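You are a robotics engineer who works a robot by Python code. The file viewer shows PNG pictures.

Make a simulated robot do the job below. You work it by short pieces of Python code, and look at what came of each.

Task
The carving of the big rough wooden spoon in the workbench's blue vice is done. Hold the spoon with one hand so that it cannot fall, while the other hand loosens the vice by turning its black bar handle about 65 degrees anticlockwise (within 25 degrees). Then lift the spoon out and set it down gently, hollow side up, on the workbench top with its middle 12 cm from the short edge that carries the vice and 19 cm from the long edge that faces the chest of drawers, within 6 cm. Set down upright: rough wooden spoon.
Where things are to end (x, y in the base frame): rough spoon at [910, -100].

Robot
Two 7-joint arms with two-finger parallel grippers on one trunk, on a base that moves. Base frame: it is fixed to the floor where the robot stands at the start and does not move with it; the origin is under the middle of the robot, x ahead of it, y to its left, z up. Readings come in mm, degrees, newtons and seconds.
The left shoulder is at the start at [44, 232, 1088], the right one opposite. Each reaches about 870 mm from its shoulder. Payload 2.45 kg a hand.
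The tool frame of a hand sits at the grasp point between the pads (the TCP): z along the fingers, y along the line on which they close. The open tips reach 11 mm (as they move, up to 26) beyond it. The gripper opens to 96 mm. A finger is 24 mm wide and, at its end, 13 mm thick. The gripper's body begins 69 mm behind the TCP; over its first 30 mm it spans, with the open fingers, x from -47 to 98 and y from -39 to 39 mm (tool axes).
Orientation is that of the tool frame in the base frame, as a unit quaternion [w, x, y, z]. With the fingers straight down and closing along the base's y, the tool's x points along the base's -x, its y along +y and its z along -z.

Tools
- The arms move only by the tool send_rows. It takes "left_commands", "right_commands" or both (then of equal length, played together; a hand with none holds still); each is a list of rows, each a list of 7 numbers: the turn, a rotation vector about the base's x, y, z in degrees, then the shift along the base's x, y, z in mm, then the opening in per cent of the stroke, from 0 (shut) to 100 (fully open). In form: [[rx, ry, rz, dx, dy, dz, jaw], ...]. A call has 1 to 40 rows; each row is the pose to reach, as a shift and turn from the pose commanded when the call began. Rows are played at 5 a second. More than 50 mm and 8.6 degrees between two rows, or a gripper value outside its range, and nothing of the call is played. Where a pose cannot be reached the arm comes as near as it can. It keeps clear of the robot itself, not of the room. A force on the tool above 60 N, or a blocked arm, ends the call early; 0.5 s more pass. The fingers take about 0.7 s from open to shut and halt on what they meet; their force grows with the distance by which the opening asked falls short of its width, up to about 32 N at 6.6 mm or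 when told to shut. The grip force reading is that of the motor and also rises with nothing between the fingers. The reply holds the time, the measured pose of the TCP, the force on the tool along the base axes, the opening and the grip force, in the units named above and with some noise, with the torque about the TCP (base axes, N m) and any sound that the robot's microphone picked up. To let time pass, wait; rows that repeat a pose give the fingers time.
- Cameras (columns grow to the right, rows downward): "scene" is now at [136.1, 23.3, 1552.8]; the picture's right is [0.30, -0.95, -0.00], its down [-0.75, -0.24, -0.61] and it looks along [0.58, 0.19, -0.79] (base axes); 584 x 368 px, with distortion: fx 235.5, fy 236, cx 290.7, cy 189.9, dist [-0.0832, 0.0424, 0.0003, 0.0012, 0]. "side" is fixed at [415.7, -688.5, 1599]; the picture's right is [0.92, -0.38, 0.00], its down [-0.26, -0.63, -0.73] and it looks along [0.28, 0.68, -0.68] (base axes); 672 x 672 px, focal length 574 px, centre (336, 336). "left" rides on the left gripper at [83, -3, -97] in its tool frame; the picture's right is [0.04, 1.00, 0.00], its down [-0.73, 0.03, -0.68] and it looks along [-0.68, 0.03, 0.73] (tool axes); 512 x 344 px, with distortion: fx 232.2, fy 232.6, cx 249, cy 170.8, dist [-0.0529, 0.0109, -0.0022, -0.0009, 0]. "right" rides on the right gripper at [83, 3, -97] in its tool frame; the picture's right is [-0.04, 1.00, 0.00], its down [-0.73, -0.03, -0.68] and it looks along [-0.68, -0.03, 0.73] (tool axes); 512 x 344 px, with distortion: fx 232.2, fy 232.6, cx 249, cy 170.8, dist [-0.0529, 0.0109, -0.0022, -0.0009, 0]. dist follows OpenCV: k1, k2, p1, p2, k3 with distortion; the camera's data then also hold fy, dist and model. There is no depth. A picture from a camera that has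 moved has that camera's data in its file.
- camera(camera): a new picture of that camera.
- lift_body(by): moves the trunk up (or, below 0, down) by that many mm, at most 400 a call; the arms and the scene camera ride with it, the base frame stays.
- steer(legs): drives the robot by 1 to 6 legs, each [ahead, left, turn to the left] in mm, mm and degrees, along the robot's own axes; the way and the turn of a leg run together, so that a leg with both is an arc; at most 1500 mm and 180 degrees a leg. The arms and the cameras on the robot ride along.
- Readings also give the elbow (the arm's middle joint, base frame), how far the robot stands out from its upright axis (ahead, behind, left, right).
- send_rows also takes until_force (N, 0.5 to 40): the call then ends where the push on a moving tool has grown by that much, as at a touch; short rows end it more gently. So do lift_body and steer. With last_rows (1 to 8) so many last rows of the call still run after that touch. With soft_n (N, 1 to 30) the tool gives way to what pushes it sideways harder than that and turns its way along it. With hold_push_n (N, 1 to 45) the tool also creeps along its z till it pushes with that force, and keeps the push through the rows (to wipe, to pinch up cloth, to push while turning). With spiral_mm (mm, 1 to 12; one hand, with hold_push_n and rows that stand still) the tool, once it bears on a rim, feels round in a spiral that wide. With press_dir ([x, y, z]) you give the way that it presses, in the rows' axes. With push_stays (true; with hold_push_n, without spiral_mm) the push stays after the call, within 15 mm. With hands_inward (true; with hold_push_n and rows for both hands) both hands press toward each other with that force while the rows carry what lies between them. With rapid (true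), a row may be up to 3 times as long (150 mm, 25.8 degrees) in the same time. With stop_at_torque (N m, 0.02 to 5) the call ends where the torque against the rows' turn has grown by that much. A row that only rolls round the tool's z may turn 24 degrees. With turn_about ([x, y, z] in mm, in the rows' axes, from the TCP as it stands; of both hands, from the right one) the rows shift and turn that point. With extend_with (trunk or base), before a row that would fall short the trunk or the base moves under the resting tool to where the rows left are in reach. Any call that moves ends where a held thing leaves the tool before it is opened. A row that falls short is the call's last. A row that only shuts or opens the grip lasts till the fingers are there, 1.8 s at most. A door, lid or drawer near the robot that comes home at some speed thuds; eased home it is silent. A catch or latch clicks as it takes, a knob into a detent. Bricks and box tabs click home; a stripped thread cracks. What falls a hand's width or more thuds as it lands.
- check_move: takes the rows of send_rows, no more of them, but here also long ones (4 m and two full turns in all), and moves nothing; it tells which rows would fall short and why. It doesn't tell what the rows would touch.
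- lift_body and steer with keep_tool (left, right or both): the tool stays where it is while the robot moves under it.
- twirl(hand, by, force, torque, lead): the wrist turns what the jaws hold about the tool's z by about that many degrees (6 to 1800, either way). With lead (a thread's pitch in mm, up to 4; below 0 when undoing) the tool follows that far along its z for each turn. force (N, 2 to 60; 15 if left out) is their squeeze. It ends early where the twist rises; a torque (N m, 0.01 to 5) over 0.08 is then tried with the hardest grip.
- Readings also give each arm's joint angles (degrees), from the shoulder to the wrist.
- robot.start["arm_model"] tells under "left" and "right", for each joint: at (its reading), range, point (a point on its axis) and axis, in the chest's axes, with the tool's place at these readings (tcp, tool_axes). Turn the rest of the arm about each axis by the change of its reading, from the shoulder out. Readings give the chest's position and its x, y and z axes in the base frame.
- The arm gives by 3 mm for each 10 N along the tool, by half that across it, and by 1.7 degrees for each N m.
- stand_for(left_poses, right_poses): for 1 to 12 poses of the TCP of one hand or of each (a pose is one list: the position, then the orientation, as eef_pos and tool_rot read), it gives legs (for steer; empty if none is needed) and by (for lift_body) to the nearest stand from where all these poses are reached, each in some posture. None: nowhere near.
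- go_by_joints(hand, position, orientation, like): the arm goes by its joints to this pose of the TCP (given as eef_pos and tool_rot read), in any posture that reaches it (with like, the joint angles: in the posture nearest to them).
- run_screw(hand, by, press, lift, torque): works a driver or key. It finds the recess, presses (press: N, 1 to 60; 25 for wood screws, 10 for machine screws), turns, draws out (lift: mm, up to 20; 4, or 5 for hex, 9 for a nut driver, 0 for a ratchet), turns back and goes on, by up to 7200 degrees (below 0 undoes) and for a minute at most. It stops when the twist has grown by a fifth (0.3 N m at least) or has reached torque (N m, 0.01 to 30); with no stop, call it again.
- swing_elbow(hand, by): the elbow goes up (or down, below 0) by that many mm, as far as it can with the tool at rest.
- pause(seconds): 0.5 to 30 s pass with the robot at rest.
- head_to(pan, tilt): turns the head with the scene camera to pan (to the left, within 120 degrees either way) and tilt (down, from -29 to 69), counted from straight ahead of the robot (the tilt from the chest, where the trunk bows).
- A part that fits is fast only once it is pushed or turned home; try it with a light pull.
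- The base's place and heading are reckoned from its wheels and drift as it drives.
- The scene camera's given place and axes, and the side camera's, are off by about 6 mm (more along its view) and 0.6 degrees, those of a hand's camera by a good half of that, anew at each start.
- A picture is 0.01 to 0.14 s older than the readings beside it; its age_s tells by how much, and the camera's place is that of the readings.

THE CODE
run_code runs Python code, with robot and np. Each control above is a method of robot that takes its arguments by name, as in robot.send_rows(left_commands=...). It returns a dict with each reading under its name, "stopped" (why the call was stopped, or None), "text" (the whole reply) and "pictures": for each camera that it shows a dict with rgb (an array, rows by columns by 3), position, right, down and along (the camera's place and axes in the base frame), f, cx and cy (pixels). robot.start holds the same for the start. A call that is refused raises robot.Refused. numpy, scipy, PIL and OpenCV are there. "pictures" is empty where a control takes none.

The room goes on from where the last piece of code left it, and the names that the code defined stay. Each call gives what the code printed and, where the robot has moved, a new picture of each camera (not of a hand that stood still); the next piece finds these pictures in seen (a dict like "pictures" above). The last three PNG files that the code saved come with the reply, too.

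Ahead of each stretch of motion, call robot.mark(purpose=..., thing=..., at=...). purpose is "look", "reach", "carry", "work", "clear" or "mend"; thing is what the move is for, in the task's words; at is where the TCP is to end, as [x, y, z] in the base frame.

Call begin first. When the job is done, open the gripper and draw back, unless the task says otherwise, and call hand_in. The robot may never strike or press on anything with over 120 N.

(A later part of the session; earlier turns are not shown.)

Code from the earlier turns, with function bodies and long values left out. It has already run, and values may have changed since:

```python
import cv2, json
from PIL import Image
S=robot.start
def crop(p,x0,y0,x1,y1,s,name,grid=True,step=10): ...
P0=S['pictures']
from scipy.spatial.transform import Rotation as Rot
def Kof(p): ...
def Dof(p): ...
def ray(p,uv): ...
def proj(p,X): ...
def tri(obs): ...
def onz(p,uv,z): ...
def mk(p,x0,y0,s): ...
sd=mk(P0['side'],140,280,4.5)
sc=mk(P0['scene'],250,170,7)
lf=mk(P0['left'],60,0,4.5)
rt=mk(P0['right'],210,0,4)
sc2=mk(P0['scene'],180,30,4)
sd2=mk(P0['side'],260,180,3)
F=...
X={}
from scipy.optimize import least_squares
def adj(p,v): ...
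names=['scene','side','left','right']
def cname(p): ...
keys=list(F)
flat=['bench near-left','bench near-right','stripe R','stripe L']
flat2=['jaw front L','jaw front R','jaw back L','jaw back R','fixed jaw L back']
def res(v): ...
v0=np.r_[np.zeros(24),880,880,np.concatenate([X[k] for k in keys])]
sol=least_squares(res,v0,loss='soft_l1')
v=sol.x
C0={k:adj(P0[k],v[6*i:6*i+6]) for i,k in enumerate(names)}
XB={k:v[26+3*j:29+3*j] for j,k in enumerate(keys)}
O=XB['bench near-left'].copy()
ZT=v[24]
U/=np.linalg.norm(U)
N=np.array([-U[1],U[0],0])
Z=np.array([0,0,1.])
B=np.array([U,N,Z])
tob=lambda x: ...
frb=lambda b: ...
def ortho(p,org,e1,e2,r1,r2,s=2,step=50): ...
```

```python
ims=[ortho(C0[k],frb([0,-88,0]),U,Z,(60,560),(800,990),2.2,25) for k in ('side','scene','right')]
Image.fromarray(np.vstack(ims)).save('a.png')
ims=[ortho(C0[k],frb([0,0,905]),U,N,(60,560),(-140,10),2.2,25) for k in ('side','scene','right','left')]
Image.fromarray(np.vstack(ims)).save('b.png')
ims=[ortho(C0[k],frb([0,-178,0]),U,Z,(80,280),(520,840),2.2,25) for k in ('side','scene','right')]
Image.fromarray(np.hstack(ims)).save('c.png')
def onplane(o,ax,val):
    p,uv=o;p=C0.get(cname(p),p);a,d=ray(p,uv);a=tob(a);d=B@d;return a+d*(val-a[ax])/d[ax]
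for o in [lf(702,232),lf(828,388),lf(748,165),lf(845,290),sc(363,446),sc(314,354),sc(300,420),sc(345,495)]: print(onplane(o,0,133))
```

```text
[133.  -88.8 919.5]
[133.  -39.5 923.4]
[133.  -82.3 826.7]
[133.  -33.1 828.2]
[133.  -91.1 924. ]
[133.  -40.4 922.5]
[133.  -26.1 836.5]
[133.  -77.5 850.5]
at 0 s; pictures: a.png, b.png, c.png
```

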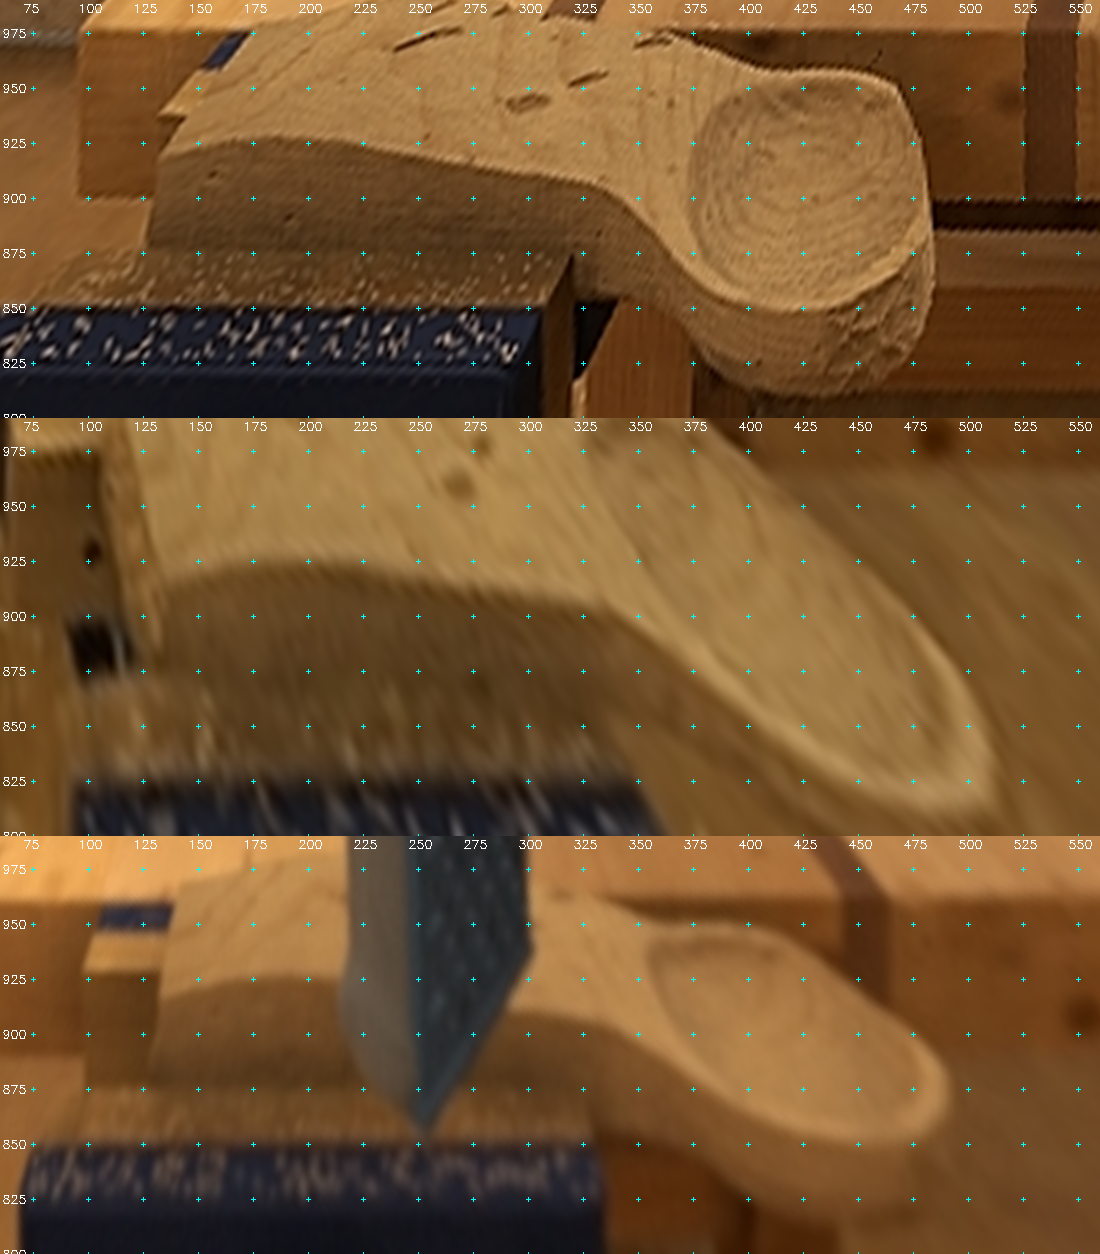

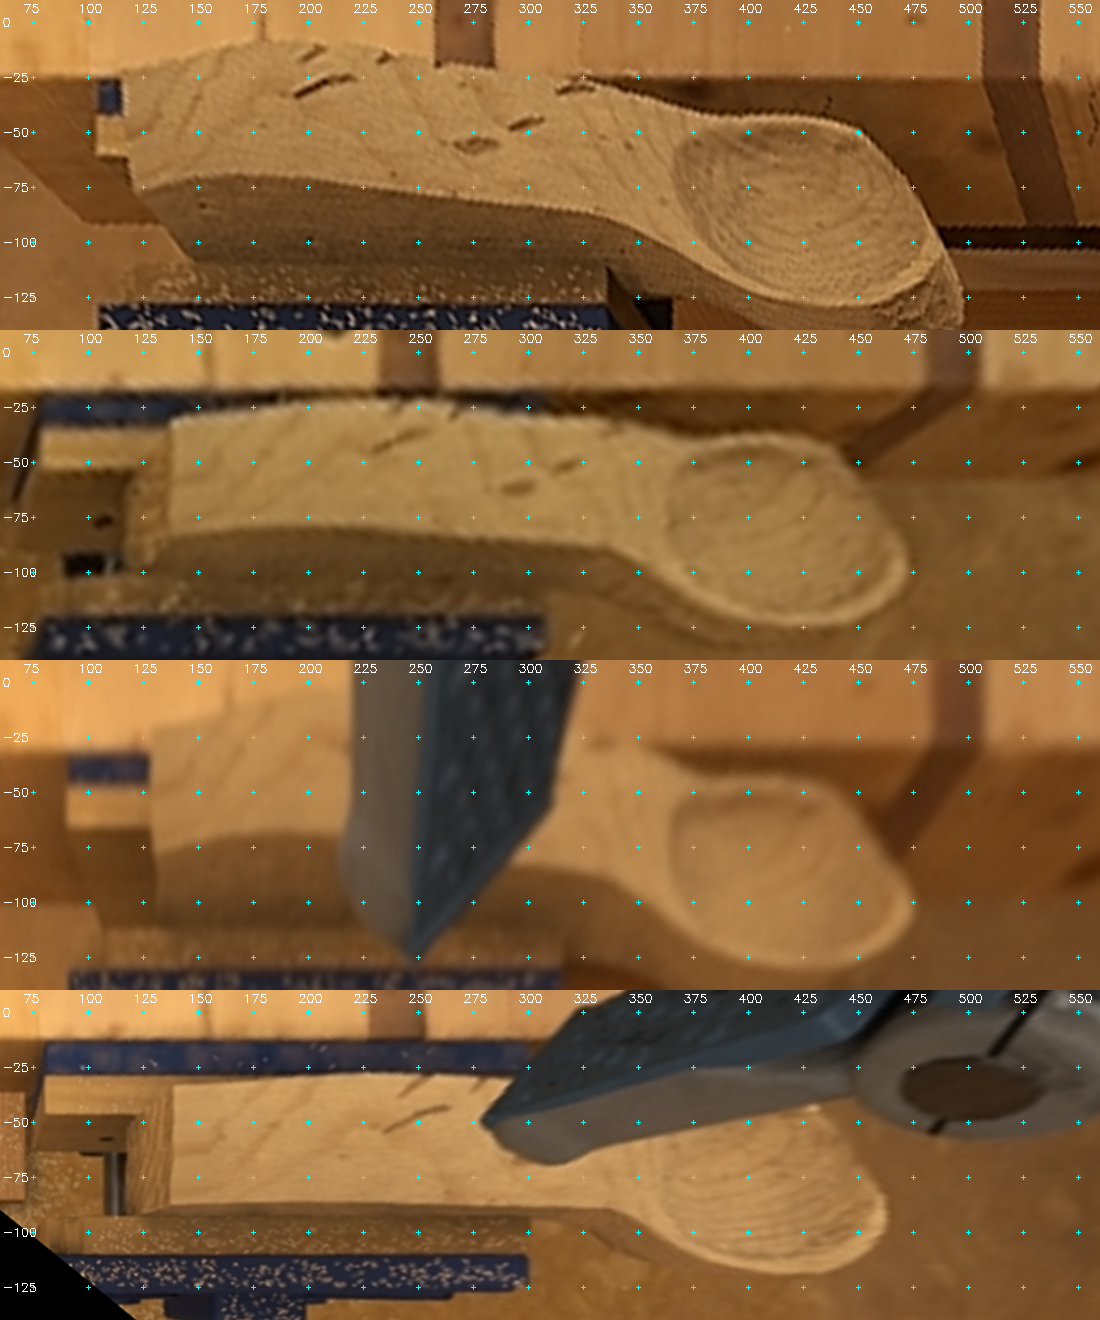

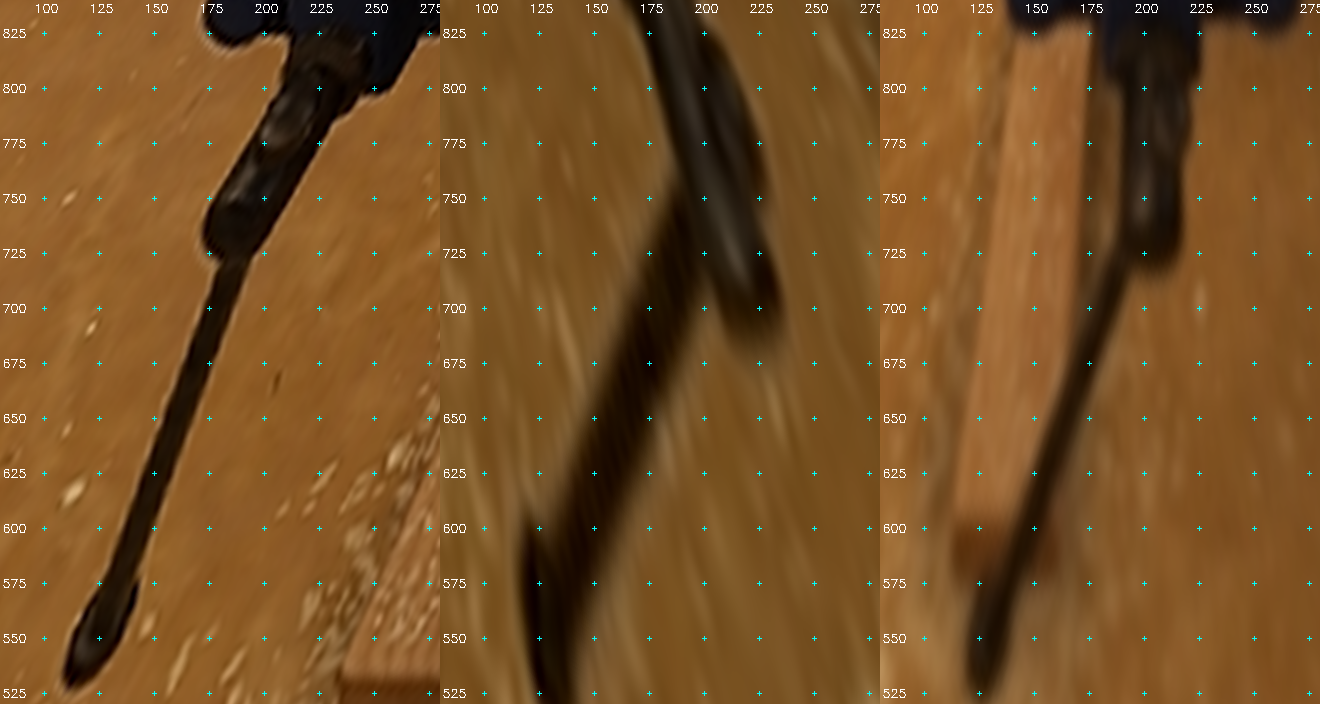

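```python
from scipy.spatial.transform import Slerp
def q2R(q): return Rot.from_quat([q[1],q[2],q[3],q[0]])
def R2q(R): q=R.as_quat();return [float(q[3]),float(q[0]),float(q[1]),float(q[2])]
def frame(y,z):
    y=np.array(y,float);z=np.array(z,float);z/=np.linalg.norm(z);y-=z*(y@z);y/=np.linalg.norm(y)
    return Rot.from_matrix(np.array([np.cross(y,z),y,z]).T)
cmd={h:[np.array(S[h+'_eef_pos'],float),q2R(S[h+'_tool_rot']),100.] for h in('left','right')}
def torows(h,poses,c=None):
    c=c or cmd[h]
    return [[*map(float,np.degrees((R*c[1].inv()).as_rotvec())),*map(float,p-c[0]),float(j)] for p,R,j in poses]
def bez(P,t):
    P=[np.array(p,float) for p in P]
    while len(P)>1: P=[a*(1-t)+b*t for a,b in zip(P[:-1],P[1:])]
    return P[0]
def path(c,via,p1,R1,j1,n):
    ts=np.linspace(0,1,400);pts=np.array([bez([c[0],*via,p1],t) for t in ts])
    L=np.r_[0,np.cumsum(np.linalg.norm(np.diff(pts,axis=0),axis=1))]+ts*1e-6;L/=L[-1]
    sl=Slerp([0,1],Rot.concatenate([c[1],R1]));out=[]
    for i in range(1,n+1):
        s=0.5-0.5*np.cos(np.pi*i/n);t=np.interp(s,L,ts)
        out.append([bez([c[0],*via,p1],t),sl(s),c[2]+(j1-c[2])*s])
    return out
def play(h,poses,**kw):
    r=robot.send_rows(**{h+'_commands':torows(h,poses)},**kw)
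    if r['stopped'] is None: cmd[h]=list(poses[-1])
    else: cmd[h]=[np.array(r[h+'_eef_pos'],float),q2R(r[h+'_tool_rot']),poses[-1][2]]
    print(r['text']);return r
RL=frame(N,-Z)
pl=path(cmd['left'],[frb([265,-63,1075])],frb([278,-63,985]),RL,88,10)
print(robot.check_move(left_commands=torows('left',pl+[[frb([278,-63,905]),RL,88]]))['text'])
HUB=np.array([202,-179,762.])
def barpose(a,r=183,tilt=30,back=0):
    a=np.radians(a);t=np.radians(tilt)
    rad=np.sin(a)*U-np.cos(a)*Z;tan=np.cos(a)*U+np.sin(a)*Z
    z=np.cos(t)*N+np.sin(t)*rad
    return frb(HUB)+r*rad-back*z,frame(-tan,z)
for tilt in (15,30):
    pp,RR=barpose(-20,tilt=tilt,back=70);print(pp,RR.as_matrix().round(2).tolist(),np.degrees((RR*cmd['right'][1].inv()).magnitude()))
    pr=path(cmd['right'],[np.array([360,-170,760.])],pp,RR,55,26)
    pr+= [[*barpose(a,tilt=tilt),55] for a in np.linspace(-20,50,11)]
    print(robot.check_move(right_commands=torows('right',pr))['text'])
```

```text
every row is in reach
[348.2 -18.3 607.1] [[-0.41, -0.62, 0.67], [0.08, 0.71, 0.7], [-0.91, 0.34, -0.24]] 79.57084324912616
right hand would fall short: row 10, 11, 12, 13, 14, 15, 16, 17, 18, 19, 20, 21, 22, 23, 24, 25, 26, 27, 28, 29, 30, 31, 32, 33, 34, 35, 36, 37 (row 10: joint 4 at its end (1 is at the shoulder); short by 17.0 mm and 2.0 degrees; another posture of the arm reaches the last pose; with extend_with the robot looks for a place from which the rows are in reach)
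[357.3 -18.  622.9] [[-0.57, -0.62, 0.54], [-0.11, 0.71, 0.7], [-0.81, 0.34, -0.47]] 68.07674125703473
right hand would fall short: row 11, 12, 13, 14, 15, 16, 17, 18, 19, 20, 21, 22, 23, 24, 25, 26, 27, 28, 29, 30, 31, 32, 33, 34, 35, 36, 37 (row 11: joint 4 at its end (1 is at the shoulder); short by 24.0 mm and 3.0 degrees; another posture of the arm reaches the last pose; with extend_with the robot looks for a place from which the rows are in reach)
at 0 s; pictures: scene, side
```

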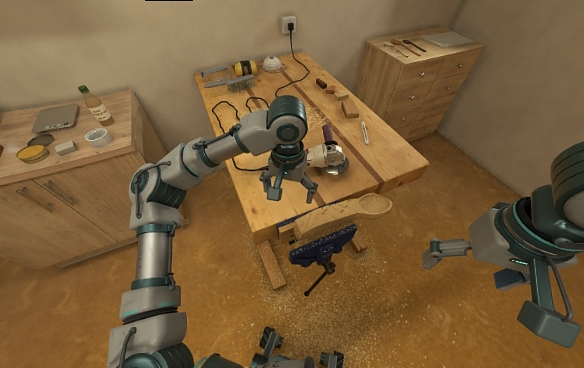

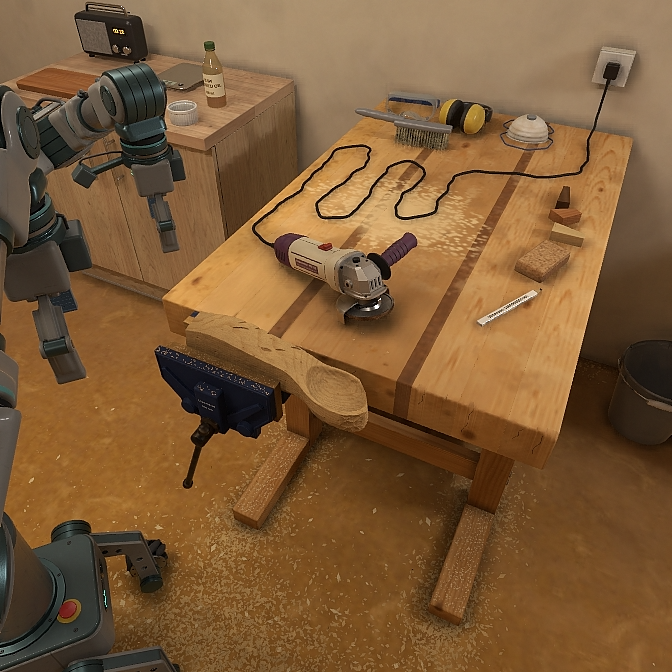

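```python
for tilt in (15,30):
  for via in ([[450,-330,1050],[380,-150,700]],[[500,-380,1050],[400,-180,680]]):
    pp,RR=barpose(-20,tilt=tilt,back=70)
    pr=path(cmd['right'],via,pp,RR,55,26)
    pr+= [[*barpose(a,tilt=tilt),55] for a in np.linspace(-20,50,11)]
    W=np.array([p-205*R.as_matrix()[:,2] for p,R,j in pr])
    print(tilt,via,np.linalg.norm(W-[44,-232,1088],axis=1).min(),W[25],W[26],W[-1])
    print(robot.check_move(right_commands=torows('right',pr))['text'])
```

```text
15 [[450, -330, 1050], [380, -150, 700]] 263.4212637587824 [ 211.3 -162.5  656.9] [ 258.1 -113.3  639.9] [ 353.  -221.5  678.5]
right hand would fall short: row 13, 14, 15, 29, 30, 31, 32, 33, 34, 35, 36, 37 (row 13: joint 4 at its end (1 is at the shoulder); short by 11.0 mm and 1.0 degrees; another posture of the arm reaches the last pose; with extend_with the robot looks for a place from which the rows are in reach)
15 [[500, -380, 1050], [400, -180, 680]] 295.77613539589356 [ 211.3 -162.5  656.9] [ 258.1 -113.3  639.9] [ 353.  -221.5  678.5]
right hand would fall short: row 29, 30, 31, 32, 33, 34, 35, 36, 37 (row 29: joint 5, 7 at its end (1 is at the shoulder); short by 10.0 mm and 4.0 degrees; another posture of the arm reaches the last pose; with extend_with the robot looks for a place from which the rows are in reach)
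30 [[450, -330, 1050], [380, -150, 700]] 280.367148142968 [ 246.9 -161.4  719.2] [ 284.6 -112.5  686.4] [ 343.4 -179.5  710.3]
right hand would fall short: row 30, 31, 32, 33, 34, 35, 36, 37 (row 30: joint 5, 7 at its end (1 is at the shoulder); short by 22.0 mm and 7.0 degrees; another posture of the arm reaches the last pose; with extend_with the robot looks for a place from which the rows are in reach)
30 [[500, -380, 1050], [400, -180, 680]] 312.04734548422425 [ 246.9 -161.4  719.2] [ 284.6 -112.5  686.4] [ 343.4 -179.5  710.3]
right hand would fall short: row 30, 31, 32, 33, 34, 35, 36, 37 (row 30: joint 5, 7 at its end (1 is at the shoulder); short by 22.0 mm and 7.0 degrees; another posture of the arm reaches the last pose; with extend_with the robot looks for a place from which the rows are in reach)
at 0 s; pictures: scene, side
```

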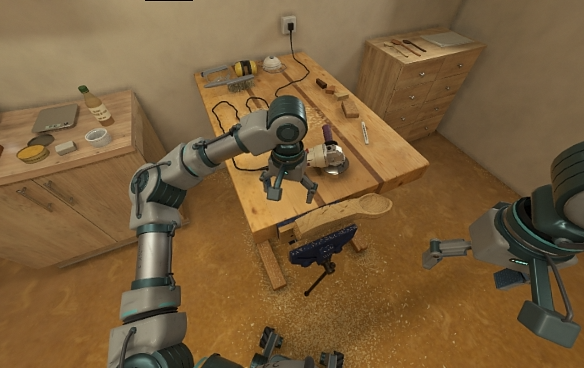

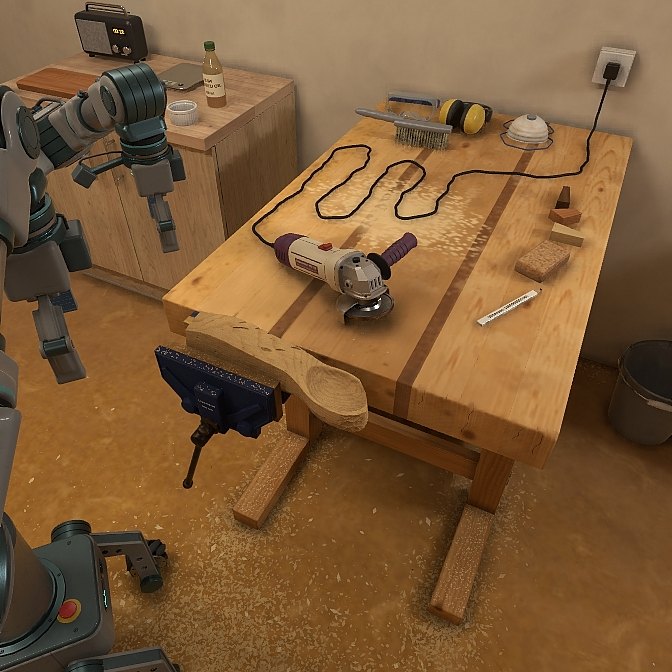

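```python
AM=S['arm_model']
def fk(h,q,st=S):
    m=AM[h];Rm=np.eye(3);t=np.zeros(3);pts=[]
    for i in range(7):
        p=np.array(m['point'][i]);pts.append(Rm@p+t)
        r=Rot.from_rotvec(np.array(m['axis'][i])*np.radians(q[i]-m['at'][i])).as_matrix()
        t=Rm@(p-r@p)+t;Rm=Rm@r
    Cx=np.array(st['chest axes']).T;c=np.array(st['chest position'])
    return Cx@(Rm@m['tcp']+t)+c,Rot.from_matrix(Cx@Rm@np.array(m['tool_axes']).T),np.array(pts)@Cx.T+c
def ik(h,p,R,q0,st=S,w=0.03):
    lo,hi=np.array(AM[h]['range']).T
    def f(q):
        a,b,_=fk(h,q,st);return np.r_[a-p,np.degrees((b*R.inv()).as_rotvec())*4,w*(q-q0)]
    s=least_squares(f,np.clip(q0,lo+.1,hi-.1),bounds=(lo,hi));return s.x,np.linalg.norm(s.fun[:6])
print(fk('right',S['right_joint angles'])[0])
def barpose(a,r=183,tilt=15,back=0,up=True):
    a=np.radians(a);t=np.radians(tilt)
    rad=np.sin(a)*U-np.cos(a)*Z;tan=np.cos(a)*U+np.sin(a)*Z
    z=np.cos(t)*N+np.sin(t)*rad
    return frb(HUB)+r*rad-back*z,frame(tan if up else -tan,z)
for up in (False,True):
    pp,RR=barpose(-20,back=70,up=up)
    print(np.degrees((RR*cmd['right'][1].inv()).as_rotvec()))
    pr=path(cmd['right'],[[520,-380,1050],[400,-180,680]],pp,RR,55,28)
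    pr+= [[*barpose(a,up=up),55] for a in np.linspace(-20,50,11)]
    q=np.array(S['right_joint angles'])
    for i,(p,R,j) in enumerate(pr):
        q,e=ik('right',p,R,q)
        if i%3==0: print(i,q,round(e,1),tob(p),fk('right',q)[2][3],fk('right',q)[2][5])
    print(robot.check_move(right_commands=torows('right',pr))['text'])
```

```text
[ 325.5 -195.1 1208.6]
[ 42.1 -63.8  22. ]
0 [ 136.3   46.5  -78.9  109.3  -47.6  114.7 -104.4] 0.0 [ 268.6 -375.9 1203.6] [ 240.  -460.8 1257.5] [ 331.5 -196.9 1410.1]
3 [ 133.4   51.   -78.8  111.3  -53.1  112.5 -109.9] 0.0 [ 297.1 -373.4 1184.4] [ 233.4 -480.3 1236.1] [ 341.5 -223.9 1390.4]
6 [ 126.6   60.3  -79.7  116.3  -63.9  104.3 -120.5] 0.0 [ 346.9 -366.9 1133.1] [ 212.4 -515.7 1190.9] [ 357.8 -272.4 1335.7]
9 [ 115.5   72.   -83.7  125.2  -77.8   85.5 -130.6] 0.0 [ 384.1 -354.7 1040.4] [ 171.7 -549.5 1135.1] [ 363.2 -314.6 1232.3]
12 [ 100.6   79.9  -93.   134.5  -99.4   57.6 -132.3] 0.0 [ 377.9 -337.2  922.9] [ 134.6 -565.1 1093. ] [ 343.1 -324.7 1094.2]
15 [  78.2   76.9 -100.1  136.2 -144.2   33.4 -111.6] 0.0 [ 333.9 -316.6  808.8] [ 144.8 -559.9 1049.4] [ 305.9 -303.9  950.5]
18 [   7.8   56.6  -43.7  127.5 -164.    27.5 -129.3] 0.0 [ 271.7 -294.1  714.8] [  70.7 -507.5  882.5] [ 266.7 -263.9  823.1]
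21 [  -4.6   38.3  -38.9  114.7 -164.    12.8 -152.4] 0.0 [ 209.3 -271.9  649.9] [  12.9 -430.4  808.3] [ 235.3 -217.3  728.1]
24 [  -5.2   30.4  -42.7  104.7 -164.     1.2 -161.5] 0.0 [ 162.9 -253.9  616.2] [   3.7 -388.4  784. ] [ 216.4 -178.8  673.7]
27 [  -4.8   27.9  -44.4  101.1 -164.    -2.6 -164. ] 0.0 [ 145.6 -246.6  607.1] [   3.8 -374.1  777.1] [ 210.3 -163.6  657.3]
30 [   7.6   22.2  -47.8   86.8 -164.    -3.8 -172. ] 8.4 [ 182.9 -179.   580. ] [  70.3 -341.3  762.5] [ 283.4 -143.6  633. ]
33 [  20.3   31.7  -56.7   83.8 -164.    -5.7 -172. ] 47.5 [ 249.4 -179.   585.2] [ 132.6 -391.5  795.6] [ 343.6 -203.7  649. ]
36 [  35.2   41.   -68.3   86.4 -164.    -1.6 -172. ] 86.6 [ 309.6 -179.   613.9] [ 187.3 -436.4  850. ] [ 398.8 -249.1  703.5]
right hand would fall short: row 31, 32, 33, 34, 35, 36, 37, 38, 39 (row 31: joint 5, 7 at its end (1 is at the shoulder); short by 10.0 mm and 4.0 degrees; another posture of the arm reaches the last pose; with extend_with the robot looks for a place from which the rows are in reach)
[  83.1   55.1 -124.4]
0 [ 136.3   46.5  -79.1  109.1  -47.3  114.7 -104. ] 0.0 [ 268.6 -375.9 1203.6] [ 240.1 -460.8 1257.4] [ 332.8 -197.4 1410.1]
3 [ 133.2   50.7  -80.8  108.1  -49.   112.8 -103.8] 0.0 [ 297.1 -373.4 1184.4] [ 235.5 -479.2 1235.1] [ 361.8 -231.6 1390.1]
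6 [ 126.1   58.5  -84.4  106.2  -51.8  106.4 -103. ] 0.0 [ 346.9 -366.9 1133.1] [ 222.2 -509.5 1191.4] [ 411.9 -296.7 1332.9]
9 [114.9  67.2 -89.8 106.1 -53.2  91.5 -99.9] 0.0 [ 384.1 -354.7 1040.4] [ 197.8 -537.2 1138.9] [ 449.8 -362.  1222.9]
12 [100.6  73.7 -96.8 109.8 -51.2  66.6 -95.1] 0.0 [ 377.9 -337.2  922.9] [ 170.2 -553.4 1093.3] [ 443.9 -392.  1075. ]
15 [  82.7   73.7 -103.   113.7  -42.6   35.5  -95.9] 0.0 [ 333.9 -316.6  808.8] [ 164.3 -553.6 1051.6] [ 395.2 -375.7  923.9]
18 [  46.6   65.8  -84.9  113.2  -21.1   12.1 -113.7] 0.0 [ 271.7 -294.1  714.8] [ 155.1 -533.   960.9] [ 326.9 -320.7  797.5]
21 [  11.8   48.7  -57.   108.4  -17.3    3.8 -122.9] 0.0 [ 209.3 -271.9  649.9] [  83.  -473.4  845.1] [ 264.5 -248.4  711.9]
24 [  -2.2   32.8  -45.7  103.1  -19.5    2.5 -127.1] 0.0 [ 162.9 -253.9  616.2] [  19.5 -400.1  788.5] [ 223.8 -187.4  668.8]
27 [  -5.9   26.7  -42.5  101.1  -20.6    2.7 -128.6] 0.0 [ 145.6 -246.6  607.1] [  -2.4 -368.6  775.5] [ 210.3 -163.5  657.2]
30 [   3.9   18.9  -42.5   87.3  -26.8    3.2 -135.2] 0.0 [ 182.9 -179.   580. ] [  50.8 -324.   756.4] [ 277.3 -137.5  633.1]
33 [   5.1   19.5  -36.5   85.5  -35.7    4.2 -145.4] 0.0 [ 249.4 -179.   585.2] [  59.9 -330.2  758.4] [ 308.4 -172.9  636.8]
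36 [   6.2   20.9  -31.2   86.9  -44.4    4.1 -155.4] 0.0 [ 309.6 -179.   613.9] [  68.2 -340.2  762. ] [ 336.5 -204.9  657.2]
every row is in reach
at 0 s; pictures: scene, side
```

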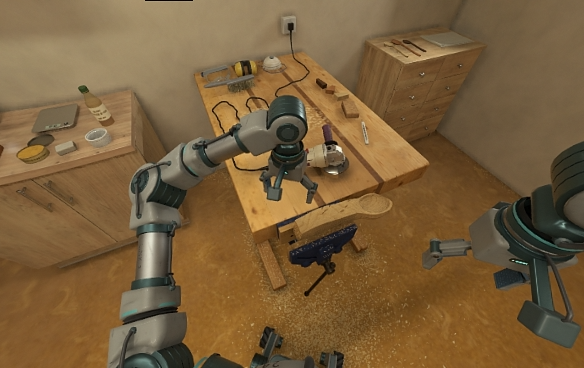

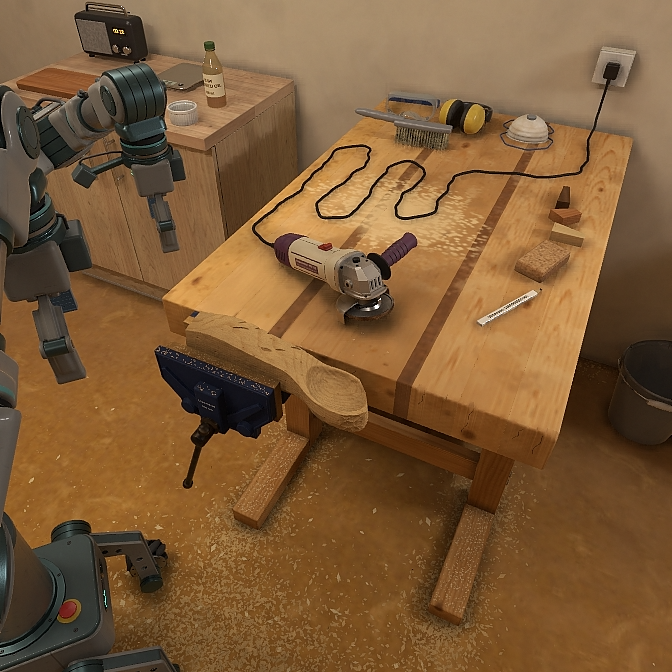

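```python
robot.mark(purpose='reach',thing='rough wooden spoon',at=frb([278,-63,905]).tolist())
r1=play('left',pl)
P1=r1['pictures'];print(P1.keys())
if 'left' not in P1: P1=robot.camera(camera='left')['pictures']
crop(P1['left'],100,0,400,300,3.5,'a.png')
```

```text
clock: 2.5
left_eef_pos: [573.6, 1.4, 984.8]
left_tool_rot: [0.0, 0.415, 0.91, 0.0]
left_contact_force: [-0.9, -0.3, -0.1]
left_wrist_torque: [-0.01, 0.04, -0.01]
left_finger_gap: 83.6
left_finger_force: 0.1
left_joint angles: [107.2, 9.2, -88.3, 67.7, 98.2, -96.9, 10.2]
left_elbow: [382.6, 260.0, 1151.7]
right_eef_pos: [330.2, -195.9, 1205.2]
right_tool_rot: [-0.001, 0.002, 1.0, 0.001]
right_contact_force: [0.0, -0.5, 0.0]
right_wrist_torque: [-0.01, 0.0, 0.01]
right_finger_gap: 96.1
right_finger_force: 0.0
right_joint angles: [137.2, 46.2, -78.6, 109.4, -46.4, 115.1, -103.4]
right_elbow: [238.2, -460.9, 1260.4]
left joints allow a turn about the tool's z of: [180.0, -160.0]
trunk travel left (down, up): [-257.0, 310.0]
robot x, y, heading: [-0.5, -0.2, -0.0]
stands out: [626.0, 311.0, 324.0, 533.0]
chest position: [29.3, -1.7, 1089.0]
chest axes: [[0.9926, 0.0001, -0.1217], [0.0001, 1.0, 0.0015], [0.1217, -0.0015, 0.9926]]
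head pan, tilt: [17.7, 52.0]
dict_keys([])
at 2 s; pictures: scene, left, side, a.png
```

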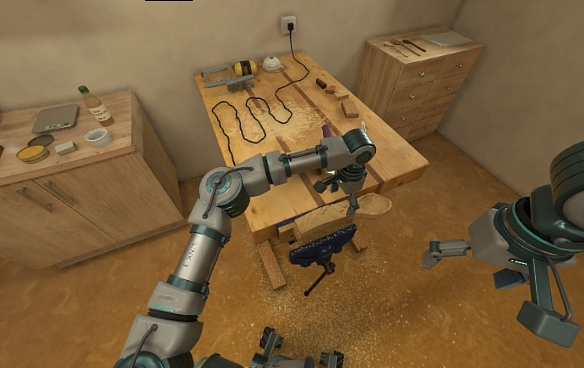

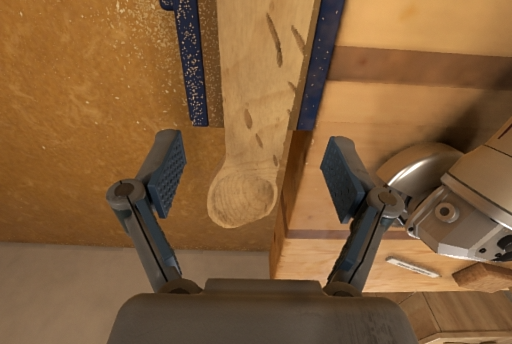

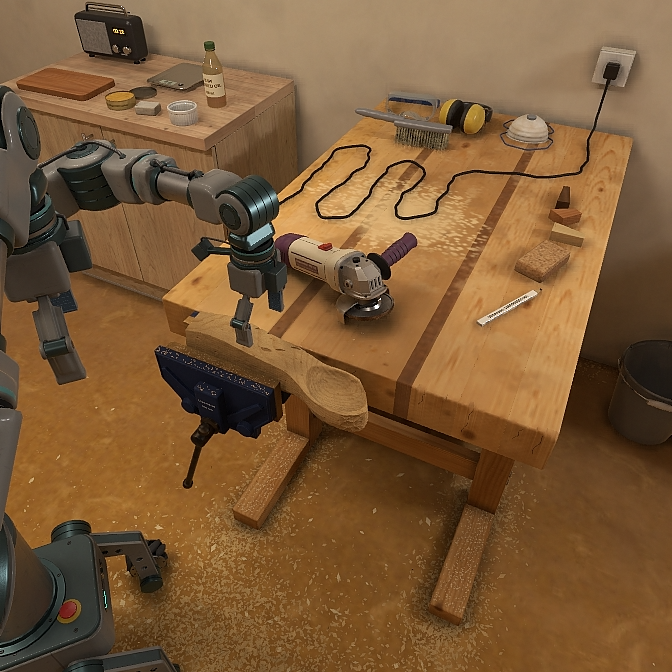

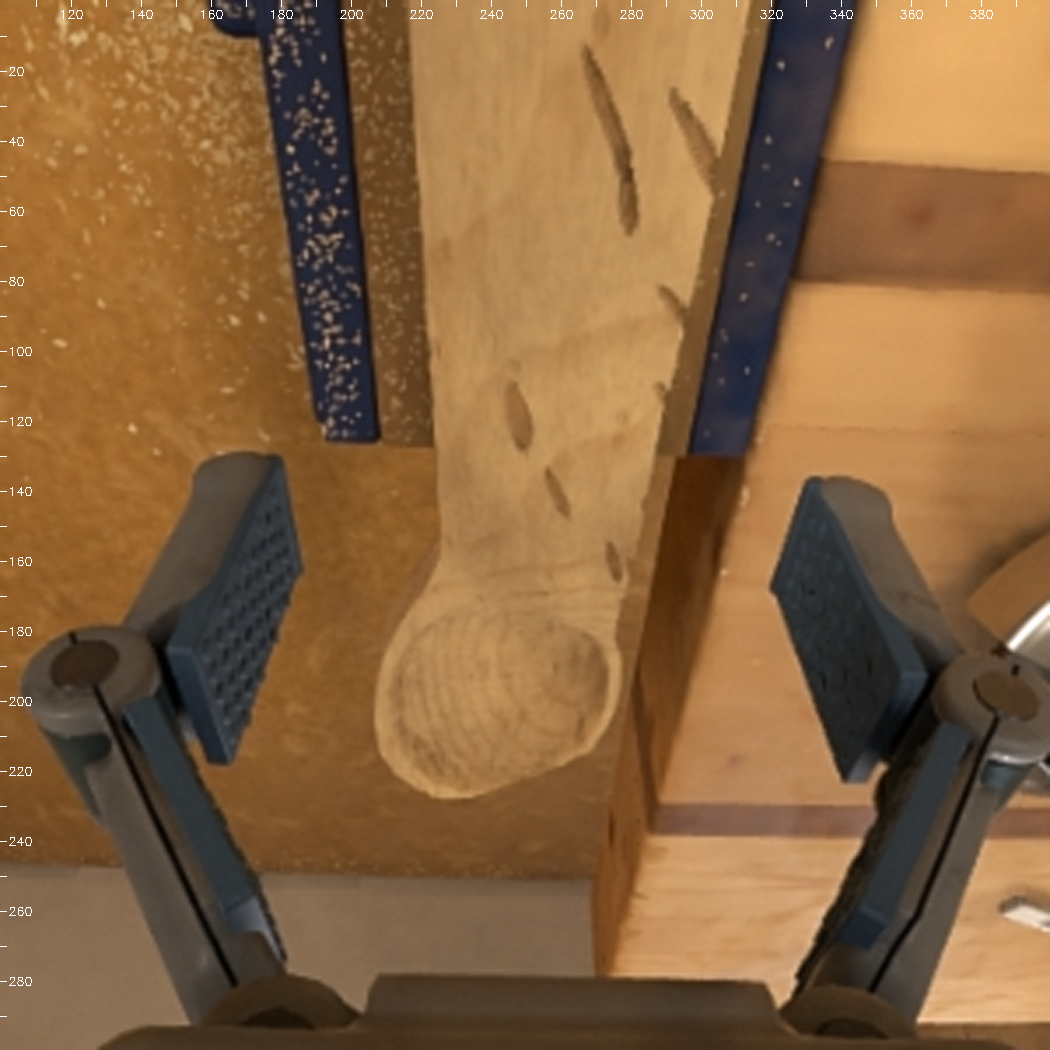

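```python
l1=mk(P1['left'],100,0,3.5)
F['jaw front R'].append(l1(322,440));F['jaw back R'].append(l1(381,443))
F['stripe R'].append(l1(652,833));F['stripe L'].append(l1(659,803))
F['mark']=[sd(487,219),sc(541,274),lf(522,600),l1(630,236)]
F['mark0']=[sd(418,213),sc(505,306),lf(553,524),l1(586,46)]
F['mark2']=[sd(566,313),sc(645,286),l1(519,418)]
F['mark3']=[sd(630,314),sc(670,254),l1(559,493)]
F['pencil end'].append(l1(1007,905))
F['s1L']=[lf(668,603),l1(821,159)];F['s1R']=[lf(612,641),l1(794,279)]
F['knot']=[lf(692,661),l1(922,214),sd(625,219)]
flat+=['s1L','s1R','knot']
owner={id(P0[k]):k for k in names};owner[id(P1['left'])]='left'
def adj(p,v):
    q=dict(p);A=np.array([p['right'],p['down'],p['along']]).T
    A2=A@Rot.from_rotvec(np.radians(v[3:6])).as_matrix()
    q['position']=np.array(p['position'])+A@v[:3];q['right'],q['down'],q['along']=A2.T
    return q
# pad corners: (sign x, sign y, tip?) seen in the hand's own camera
pads=[(r1,'left',[((1,-1,1),l1(281,457)),((-1,-1,1),l1(302,571)),((1,1,1),l1(809,479)),((-1,1,1),l1(771,587)),((1,-1,0),l1(192,650)),((-1,-1,0),l1(232,763)),((1,1,0),l1(902,676)),((-1,1,0),l1(845,781))])]
def bundle():
    global CV,XB
    keys=list(F)
    def res(v):
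        cv={k:v[6*i:6*i+6] for i,k in enumerate(names)};r=[]
        for i,k in enumerate(names):
            s=1 if i<2 else 0.55
            r+=list(cv[k][:3]/(np.array([4,4,7])*s))+list(cv[k][3:]/(0.45*s))
        for j,k in enumerate(keys):
            x=v[32+3*j:35+3*j]
            for p,uv in F[k]: r+=list((proj(adj(p,cv[owner[id(p)]]),x)[0]-uv)/0.7)
            if k in flat: r.append((x[2]-v[24])/1.0)
            if k in flat2: r.append((x[2]-v[25])/1.0)
        for m,(st,h,obs) in enumerate(pads):
            w,z1,z0=v[26+3*m:29+3*m]
            for (sx,sy,tip),(p,uv) in obs:
                x=np.array(st[h+'_eef_pos'])+q2R(st[h+'_tool_rot']).apply([sx*w,sy*st[h+'_finger_gap']/2,z1 if tip else z0])
                r+=list((proj(adj(p,cv[h]),x)[0]-uv)/1.0)
        r+=list((v[26:32]-[11,15,-25]*2)/np.array([3,4,10]*2))
        return np.array(r)
    def res2(v): return res(v)
    v0=np.r_[np.zeros(24),877,878,[11,15,-25]*2,np.concatenate([tri(F[k])[0] for k in keys])]
    sol=least_squares(res2,v0,loss='soft_l1',max_nfev=40,x_scale='jac');v=sol.x
    CV={k:v[6*i:6*i+6] for i,k in enumerate(names)}
    print(np.round(v[:24].reshape(4,6),2).tolist(),v[24:32],sol.cost)
    XB={k:v[32+3*j:35+3*j] for j,k in enumerate(keys)}
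    for k in keys: print(k,tob(XB[k]))
bundle()
c1=adj(P1['left'],CV['left'])
Image.fromarray(np.vstack([ortho(c1,frb([0,0,z]),U,N,(200,500),(-140,10),3,25) for z in (877,912,928)])).save('a.png')
```

```text
[[-1.48, -2.91, -6.89, 0.01, 0.32, 0.27], [6.78, 0.44, -3.79, -0.24, 0.18, 0.21], [-3.27, -1.7, 0.98, 0.02, -0.3, -0.33], [0.91, 0.04, 4.67, -0.37, 0.0, -0.07]] [874.8 875.6  11.2  12.2 -29.3  11.   15.  -25. ] 37.39321663282142
bench near-left [  2.8   0.4 874.6]
bench near-right [770.5  -0.1 874.2]
bar low ball [ 130.4 -180.2  553.5]
bar top ball [ 214.9 -176.9  784.7]
jaw front L [  85.2 -123.6  875.4]
jaw front R [ 324.8 -125.   875.5]
jaw back L [  86.  -109.5  875.7]
jaw back R [ 324.9 -108.2  875.8]
spoon butt front [135.5 -87.7 917.4]
spoon butt back [134.8 -39.6 922.7]
fixed jaw L back [ 85.2  -3.9 875.8]
mark [245.4 -50.6 933.6]
pencil end [589.8 198.5 880.2]
stripe R [532.1   0.8 874.7]
stripe L [504.6  -0.1 875.3]
mark0 [218.  -60.5 933.3]
mark2 [290.4 -68.8 919.3]
mark3 [311.1 -58.4 918.1]
s1L [245.5  -0.6 874.8]
s1R [273.5  -0.3 874.9]
knot [256.1  26.5 874.9]
at 2 s; pictures: a.png
```

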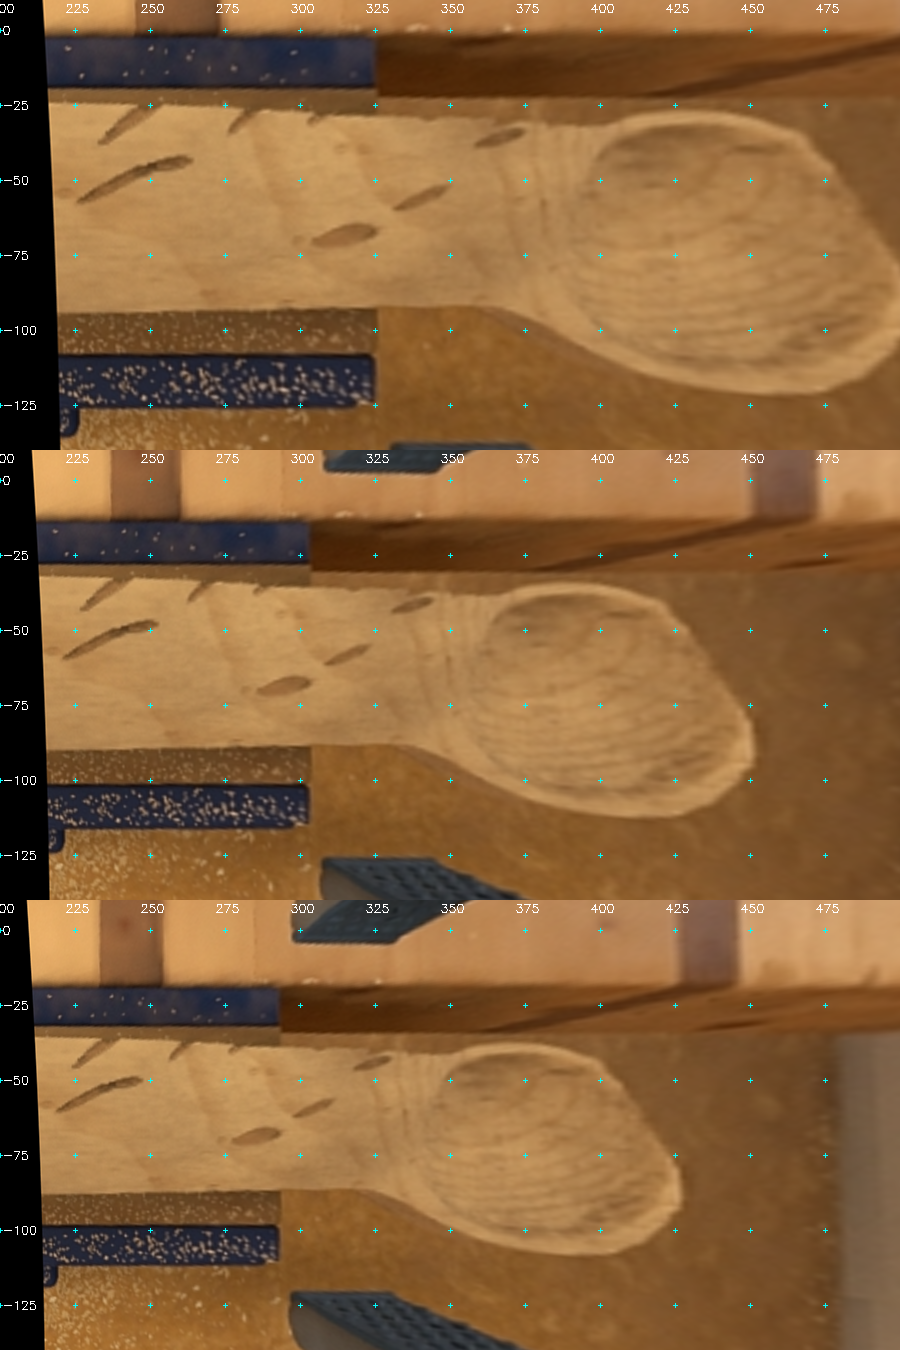

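```python
G=frb([281,-63.7,903.5])
robot.mark(purpose='reach',thing='rough wooden spoon',at=G.tolist())
ps=path(cmd['left'],[],G,RL,72,7)
ps+=[[G,RL,56],[G,RL,0]]
r2=play('left',ps)
print(B@r2['left_contact_force'],(B@r2['left_wrist_torque']).round(2).tolist(),tob(r2['left_eef_pos']))
```

```text
clock: 5.7
left_eef_pos: [577.0, 0.3, 905.0]
left_tool_rot: [0.003, 0.413, 0.911, 0.002]
left_contact_force: [6.8, 2.3, 2.4]
left_mean force: [5.38, 2.27, 1.3]
left_wrist_torque: [-0.04, -0.21, -0.06]
left_finger_gap: 50.5
left_finger_force: 31.4
left_joint angles: [100.9, 10.0, -92.0, 70.6, 93.7, -89.8, 11.9]
left_elbow: [383.8, 260.4, 1108.9]
right_eef_pos: [330.3, -196.1, 1205.2]
right_tool_rot: [-0.001, 0.002, 1.0, 0.001]
right_contact_force: [0.9, 0.2, 0.0]
right_mean force: [-0.08, -0.04, 0.03]
right_wrist_torque: [-0.03, 0.01, 0.01]
right_finger_gap: 96.1
right_finger_force: 0.0
right_joint angles: [137.2, 46.3, -78.6, 109.5, -46.4, 115.1, -103.5]
right_elbow: [239.2, -457.6, 1260.2]
left joints allow a turn about the tool's z of: [180.0, -160.0]
trunk travel left (down, up): [-257.0, 310.0]
robot x, y, heading: [-0.4, -0.2, -0.0]
stands out: [627.0, 311.0, 329.0, 532.0]
chest position: [30.8, -0.4, 1089.0]
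chest axes: [[0.9925, 0.0001, -0.1226], [0.0, 1.0, 0.0008], [0.1226, -0.0008, 0.9925]]
head pan, tilt: [17.7, 52.0]
[2.8 6.6 2.4] [0.13, -0.17, -0.06] [282.5 -62.4 905. ]
at 6 s; pictures: scene, left, side
```

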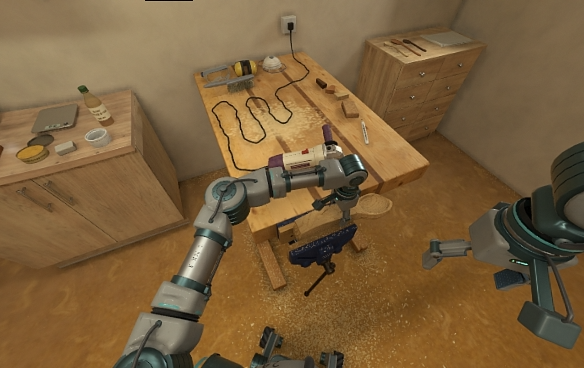

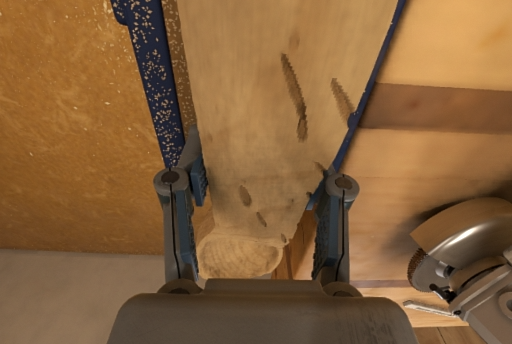

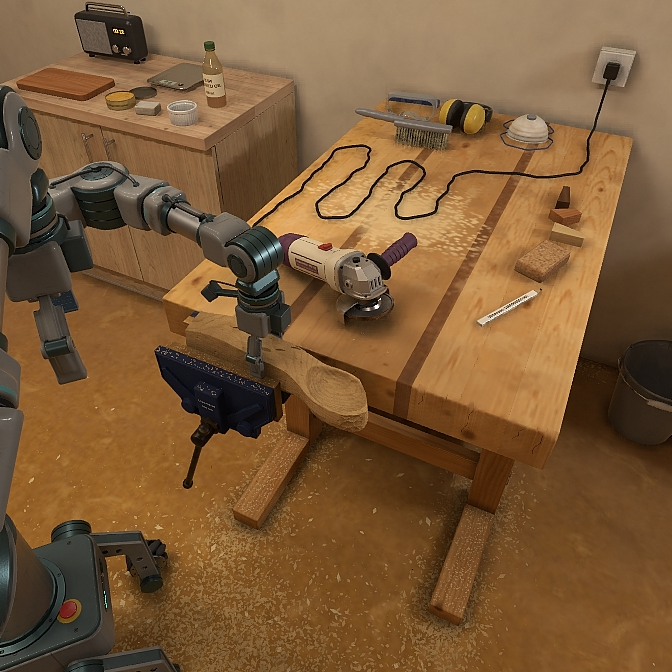

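```python
P2=dict(seen)
HUB=np.array([205,-178.5,759.])
TILT=8
pp,RR=barpose(-20.1,tilt=TILT,back=60)
pr=path(cmd['right'],[[470,-310,1030],[370,-140,660]],pp,RR,50,24)
dm=[]
for p,R,j in pr:
    pts=[tob(p+R.apply(x)) for x in ([110,0,-97],[0,50,15],[0,-50,15])]
    dm.append(max(x[1] for x in pts))
print(np.array(dm))
steps=[(np.linalg.norm(a[0]-b[0]),np.degrees((a[1]*b[1].inv()).magnitude())) for a,b in zip(pr[:-1],pr[1:])];print(np.max(steps,0))
pr=path(cmd['right'],[[470,-310,1030],[370,-140,660]],pp,RR,50,31)
ck=robot.check_move(right_commands=torows('right',pr+[[*barpose(a,tilt=TILT),55] for a in np.linspace(-20,52,9)]))['text'];print(ck)
if ck.startswith('every row') and max(dm)<-205:
    robot.mark(purpose='reach',thing='black bar handle of the vice',at=barpose(-20.1,tilt=TILT)[0].tolist())
    r3=play('right',pr)
```

```text
[-342.2 -340.1 -336.7 -332.  -326.2 -319.4 -312.1 -304.4 -296.7 -289.4 -282.6 -276.5 -271.  -266.1 -261.5 -257.  -252.4 -247.5 -242.3 -236.9 -231.7 -227.2
 -224.2 -223.1]
[45.8 10.6]
every row is in reach
clock: 13.2
left_eef_pos: [577.1, 0.3, 904.9]
left_tool_rot: [0.002, 0.412, 0.911, 0.002]
left_contact_force: [8.9, 0.3, 1.4]
left_wrist_torque: [0.08, -0.15, -0.04]
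left_finger_gap: 50.5
left_finger_force: 32.2
left_joint angles: [100.9, 9.7, -92.0, 70.1, 93.7, -90.0, 11.7]
left_elbow: [387.6, 261.3, 1112.5]
right_eef_pos: [351.3, -11.5, 596.2]
right_tool_rot: [-0.35, 0.736, 0.156, 0.558]
right_contact_force: [0.6, 0.2, -0.2]
right_wrist_torque: [0.0, -0.02, -0.03]
right_finger_gap: 48.1
right_finger_force: 0.0
right_joint angles: [-7.1, 22.3, -40.8, 94.4, 0.7, 13.3, -153.6]
right_elbow: [-10.4, -342.8, 767.0]
right joints allow a turn about the tool's z of: [360.0, -70.0]
trunk travel left (down, up): [-257.0, 310.0]
robot x, y, heading: [-0.5, -0.2, -0.0]
stands out: [627.0, 311.0, 328.0, 424.0]
chest position: [29.9, 0.2, 1089.3]
chest axes: [[0.9925, 0.0001, -0.1224], [0.0, 1.0, 0.0005], [0.1224, -0.0005, 0.9925]]
head pan, tilt: [17.7, 52.0]
at 13 s; pictures: scene, right, side
```

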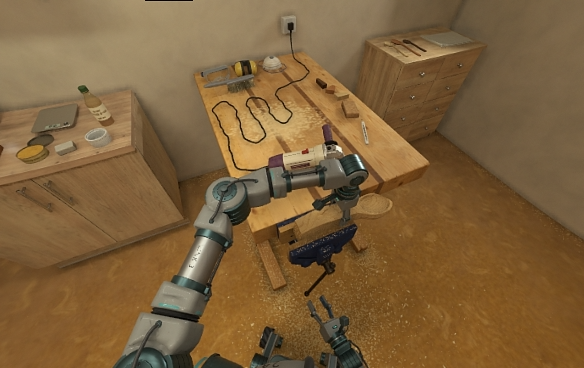

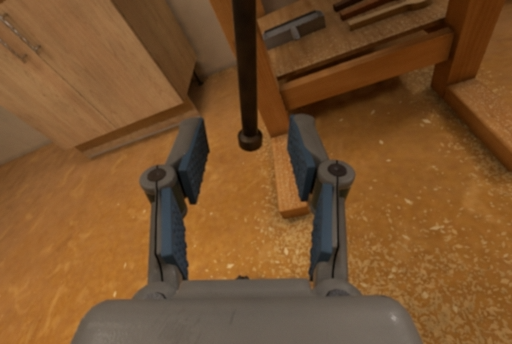

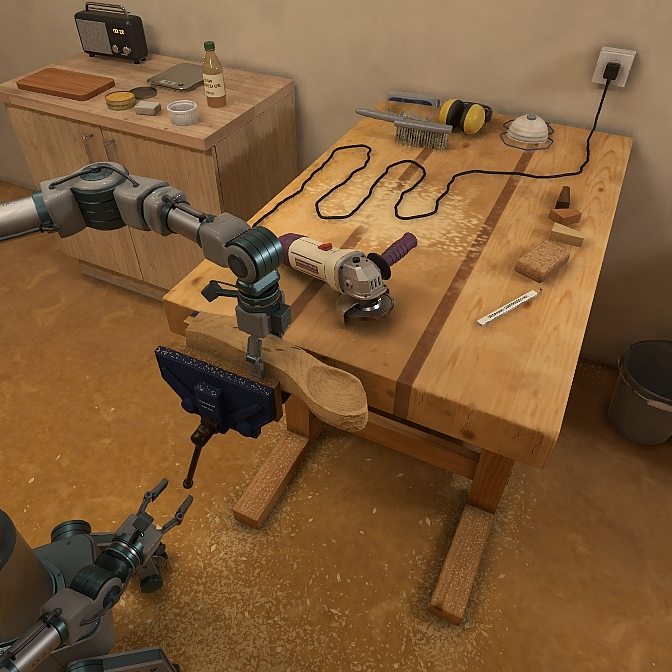

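```python
P3=dict(seen)
crop(P3['right'],130,0,370,260,4,'a.png')
c3=adj(P3['right'],CV['right'])
print(proj(c3,[XB['bar low ball'],barpose(-20.1)[0],barpose(-20.1,r=130)[0]]),proj(P3['right'],[XB['bar low ball']]))
crop(P3['side'],130,400,250,540,8,'b.png')
```

```text
[[253.  143.3]
 [251.  106.6]
 [248.   27.2]] [[254.  145.5]]
at 13 s; pictures: a.png, b.png
```

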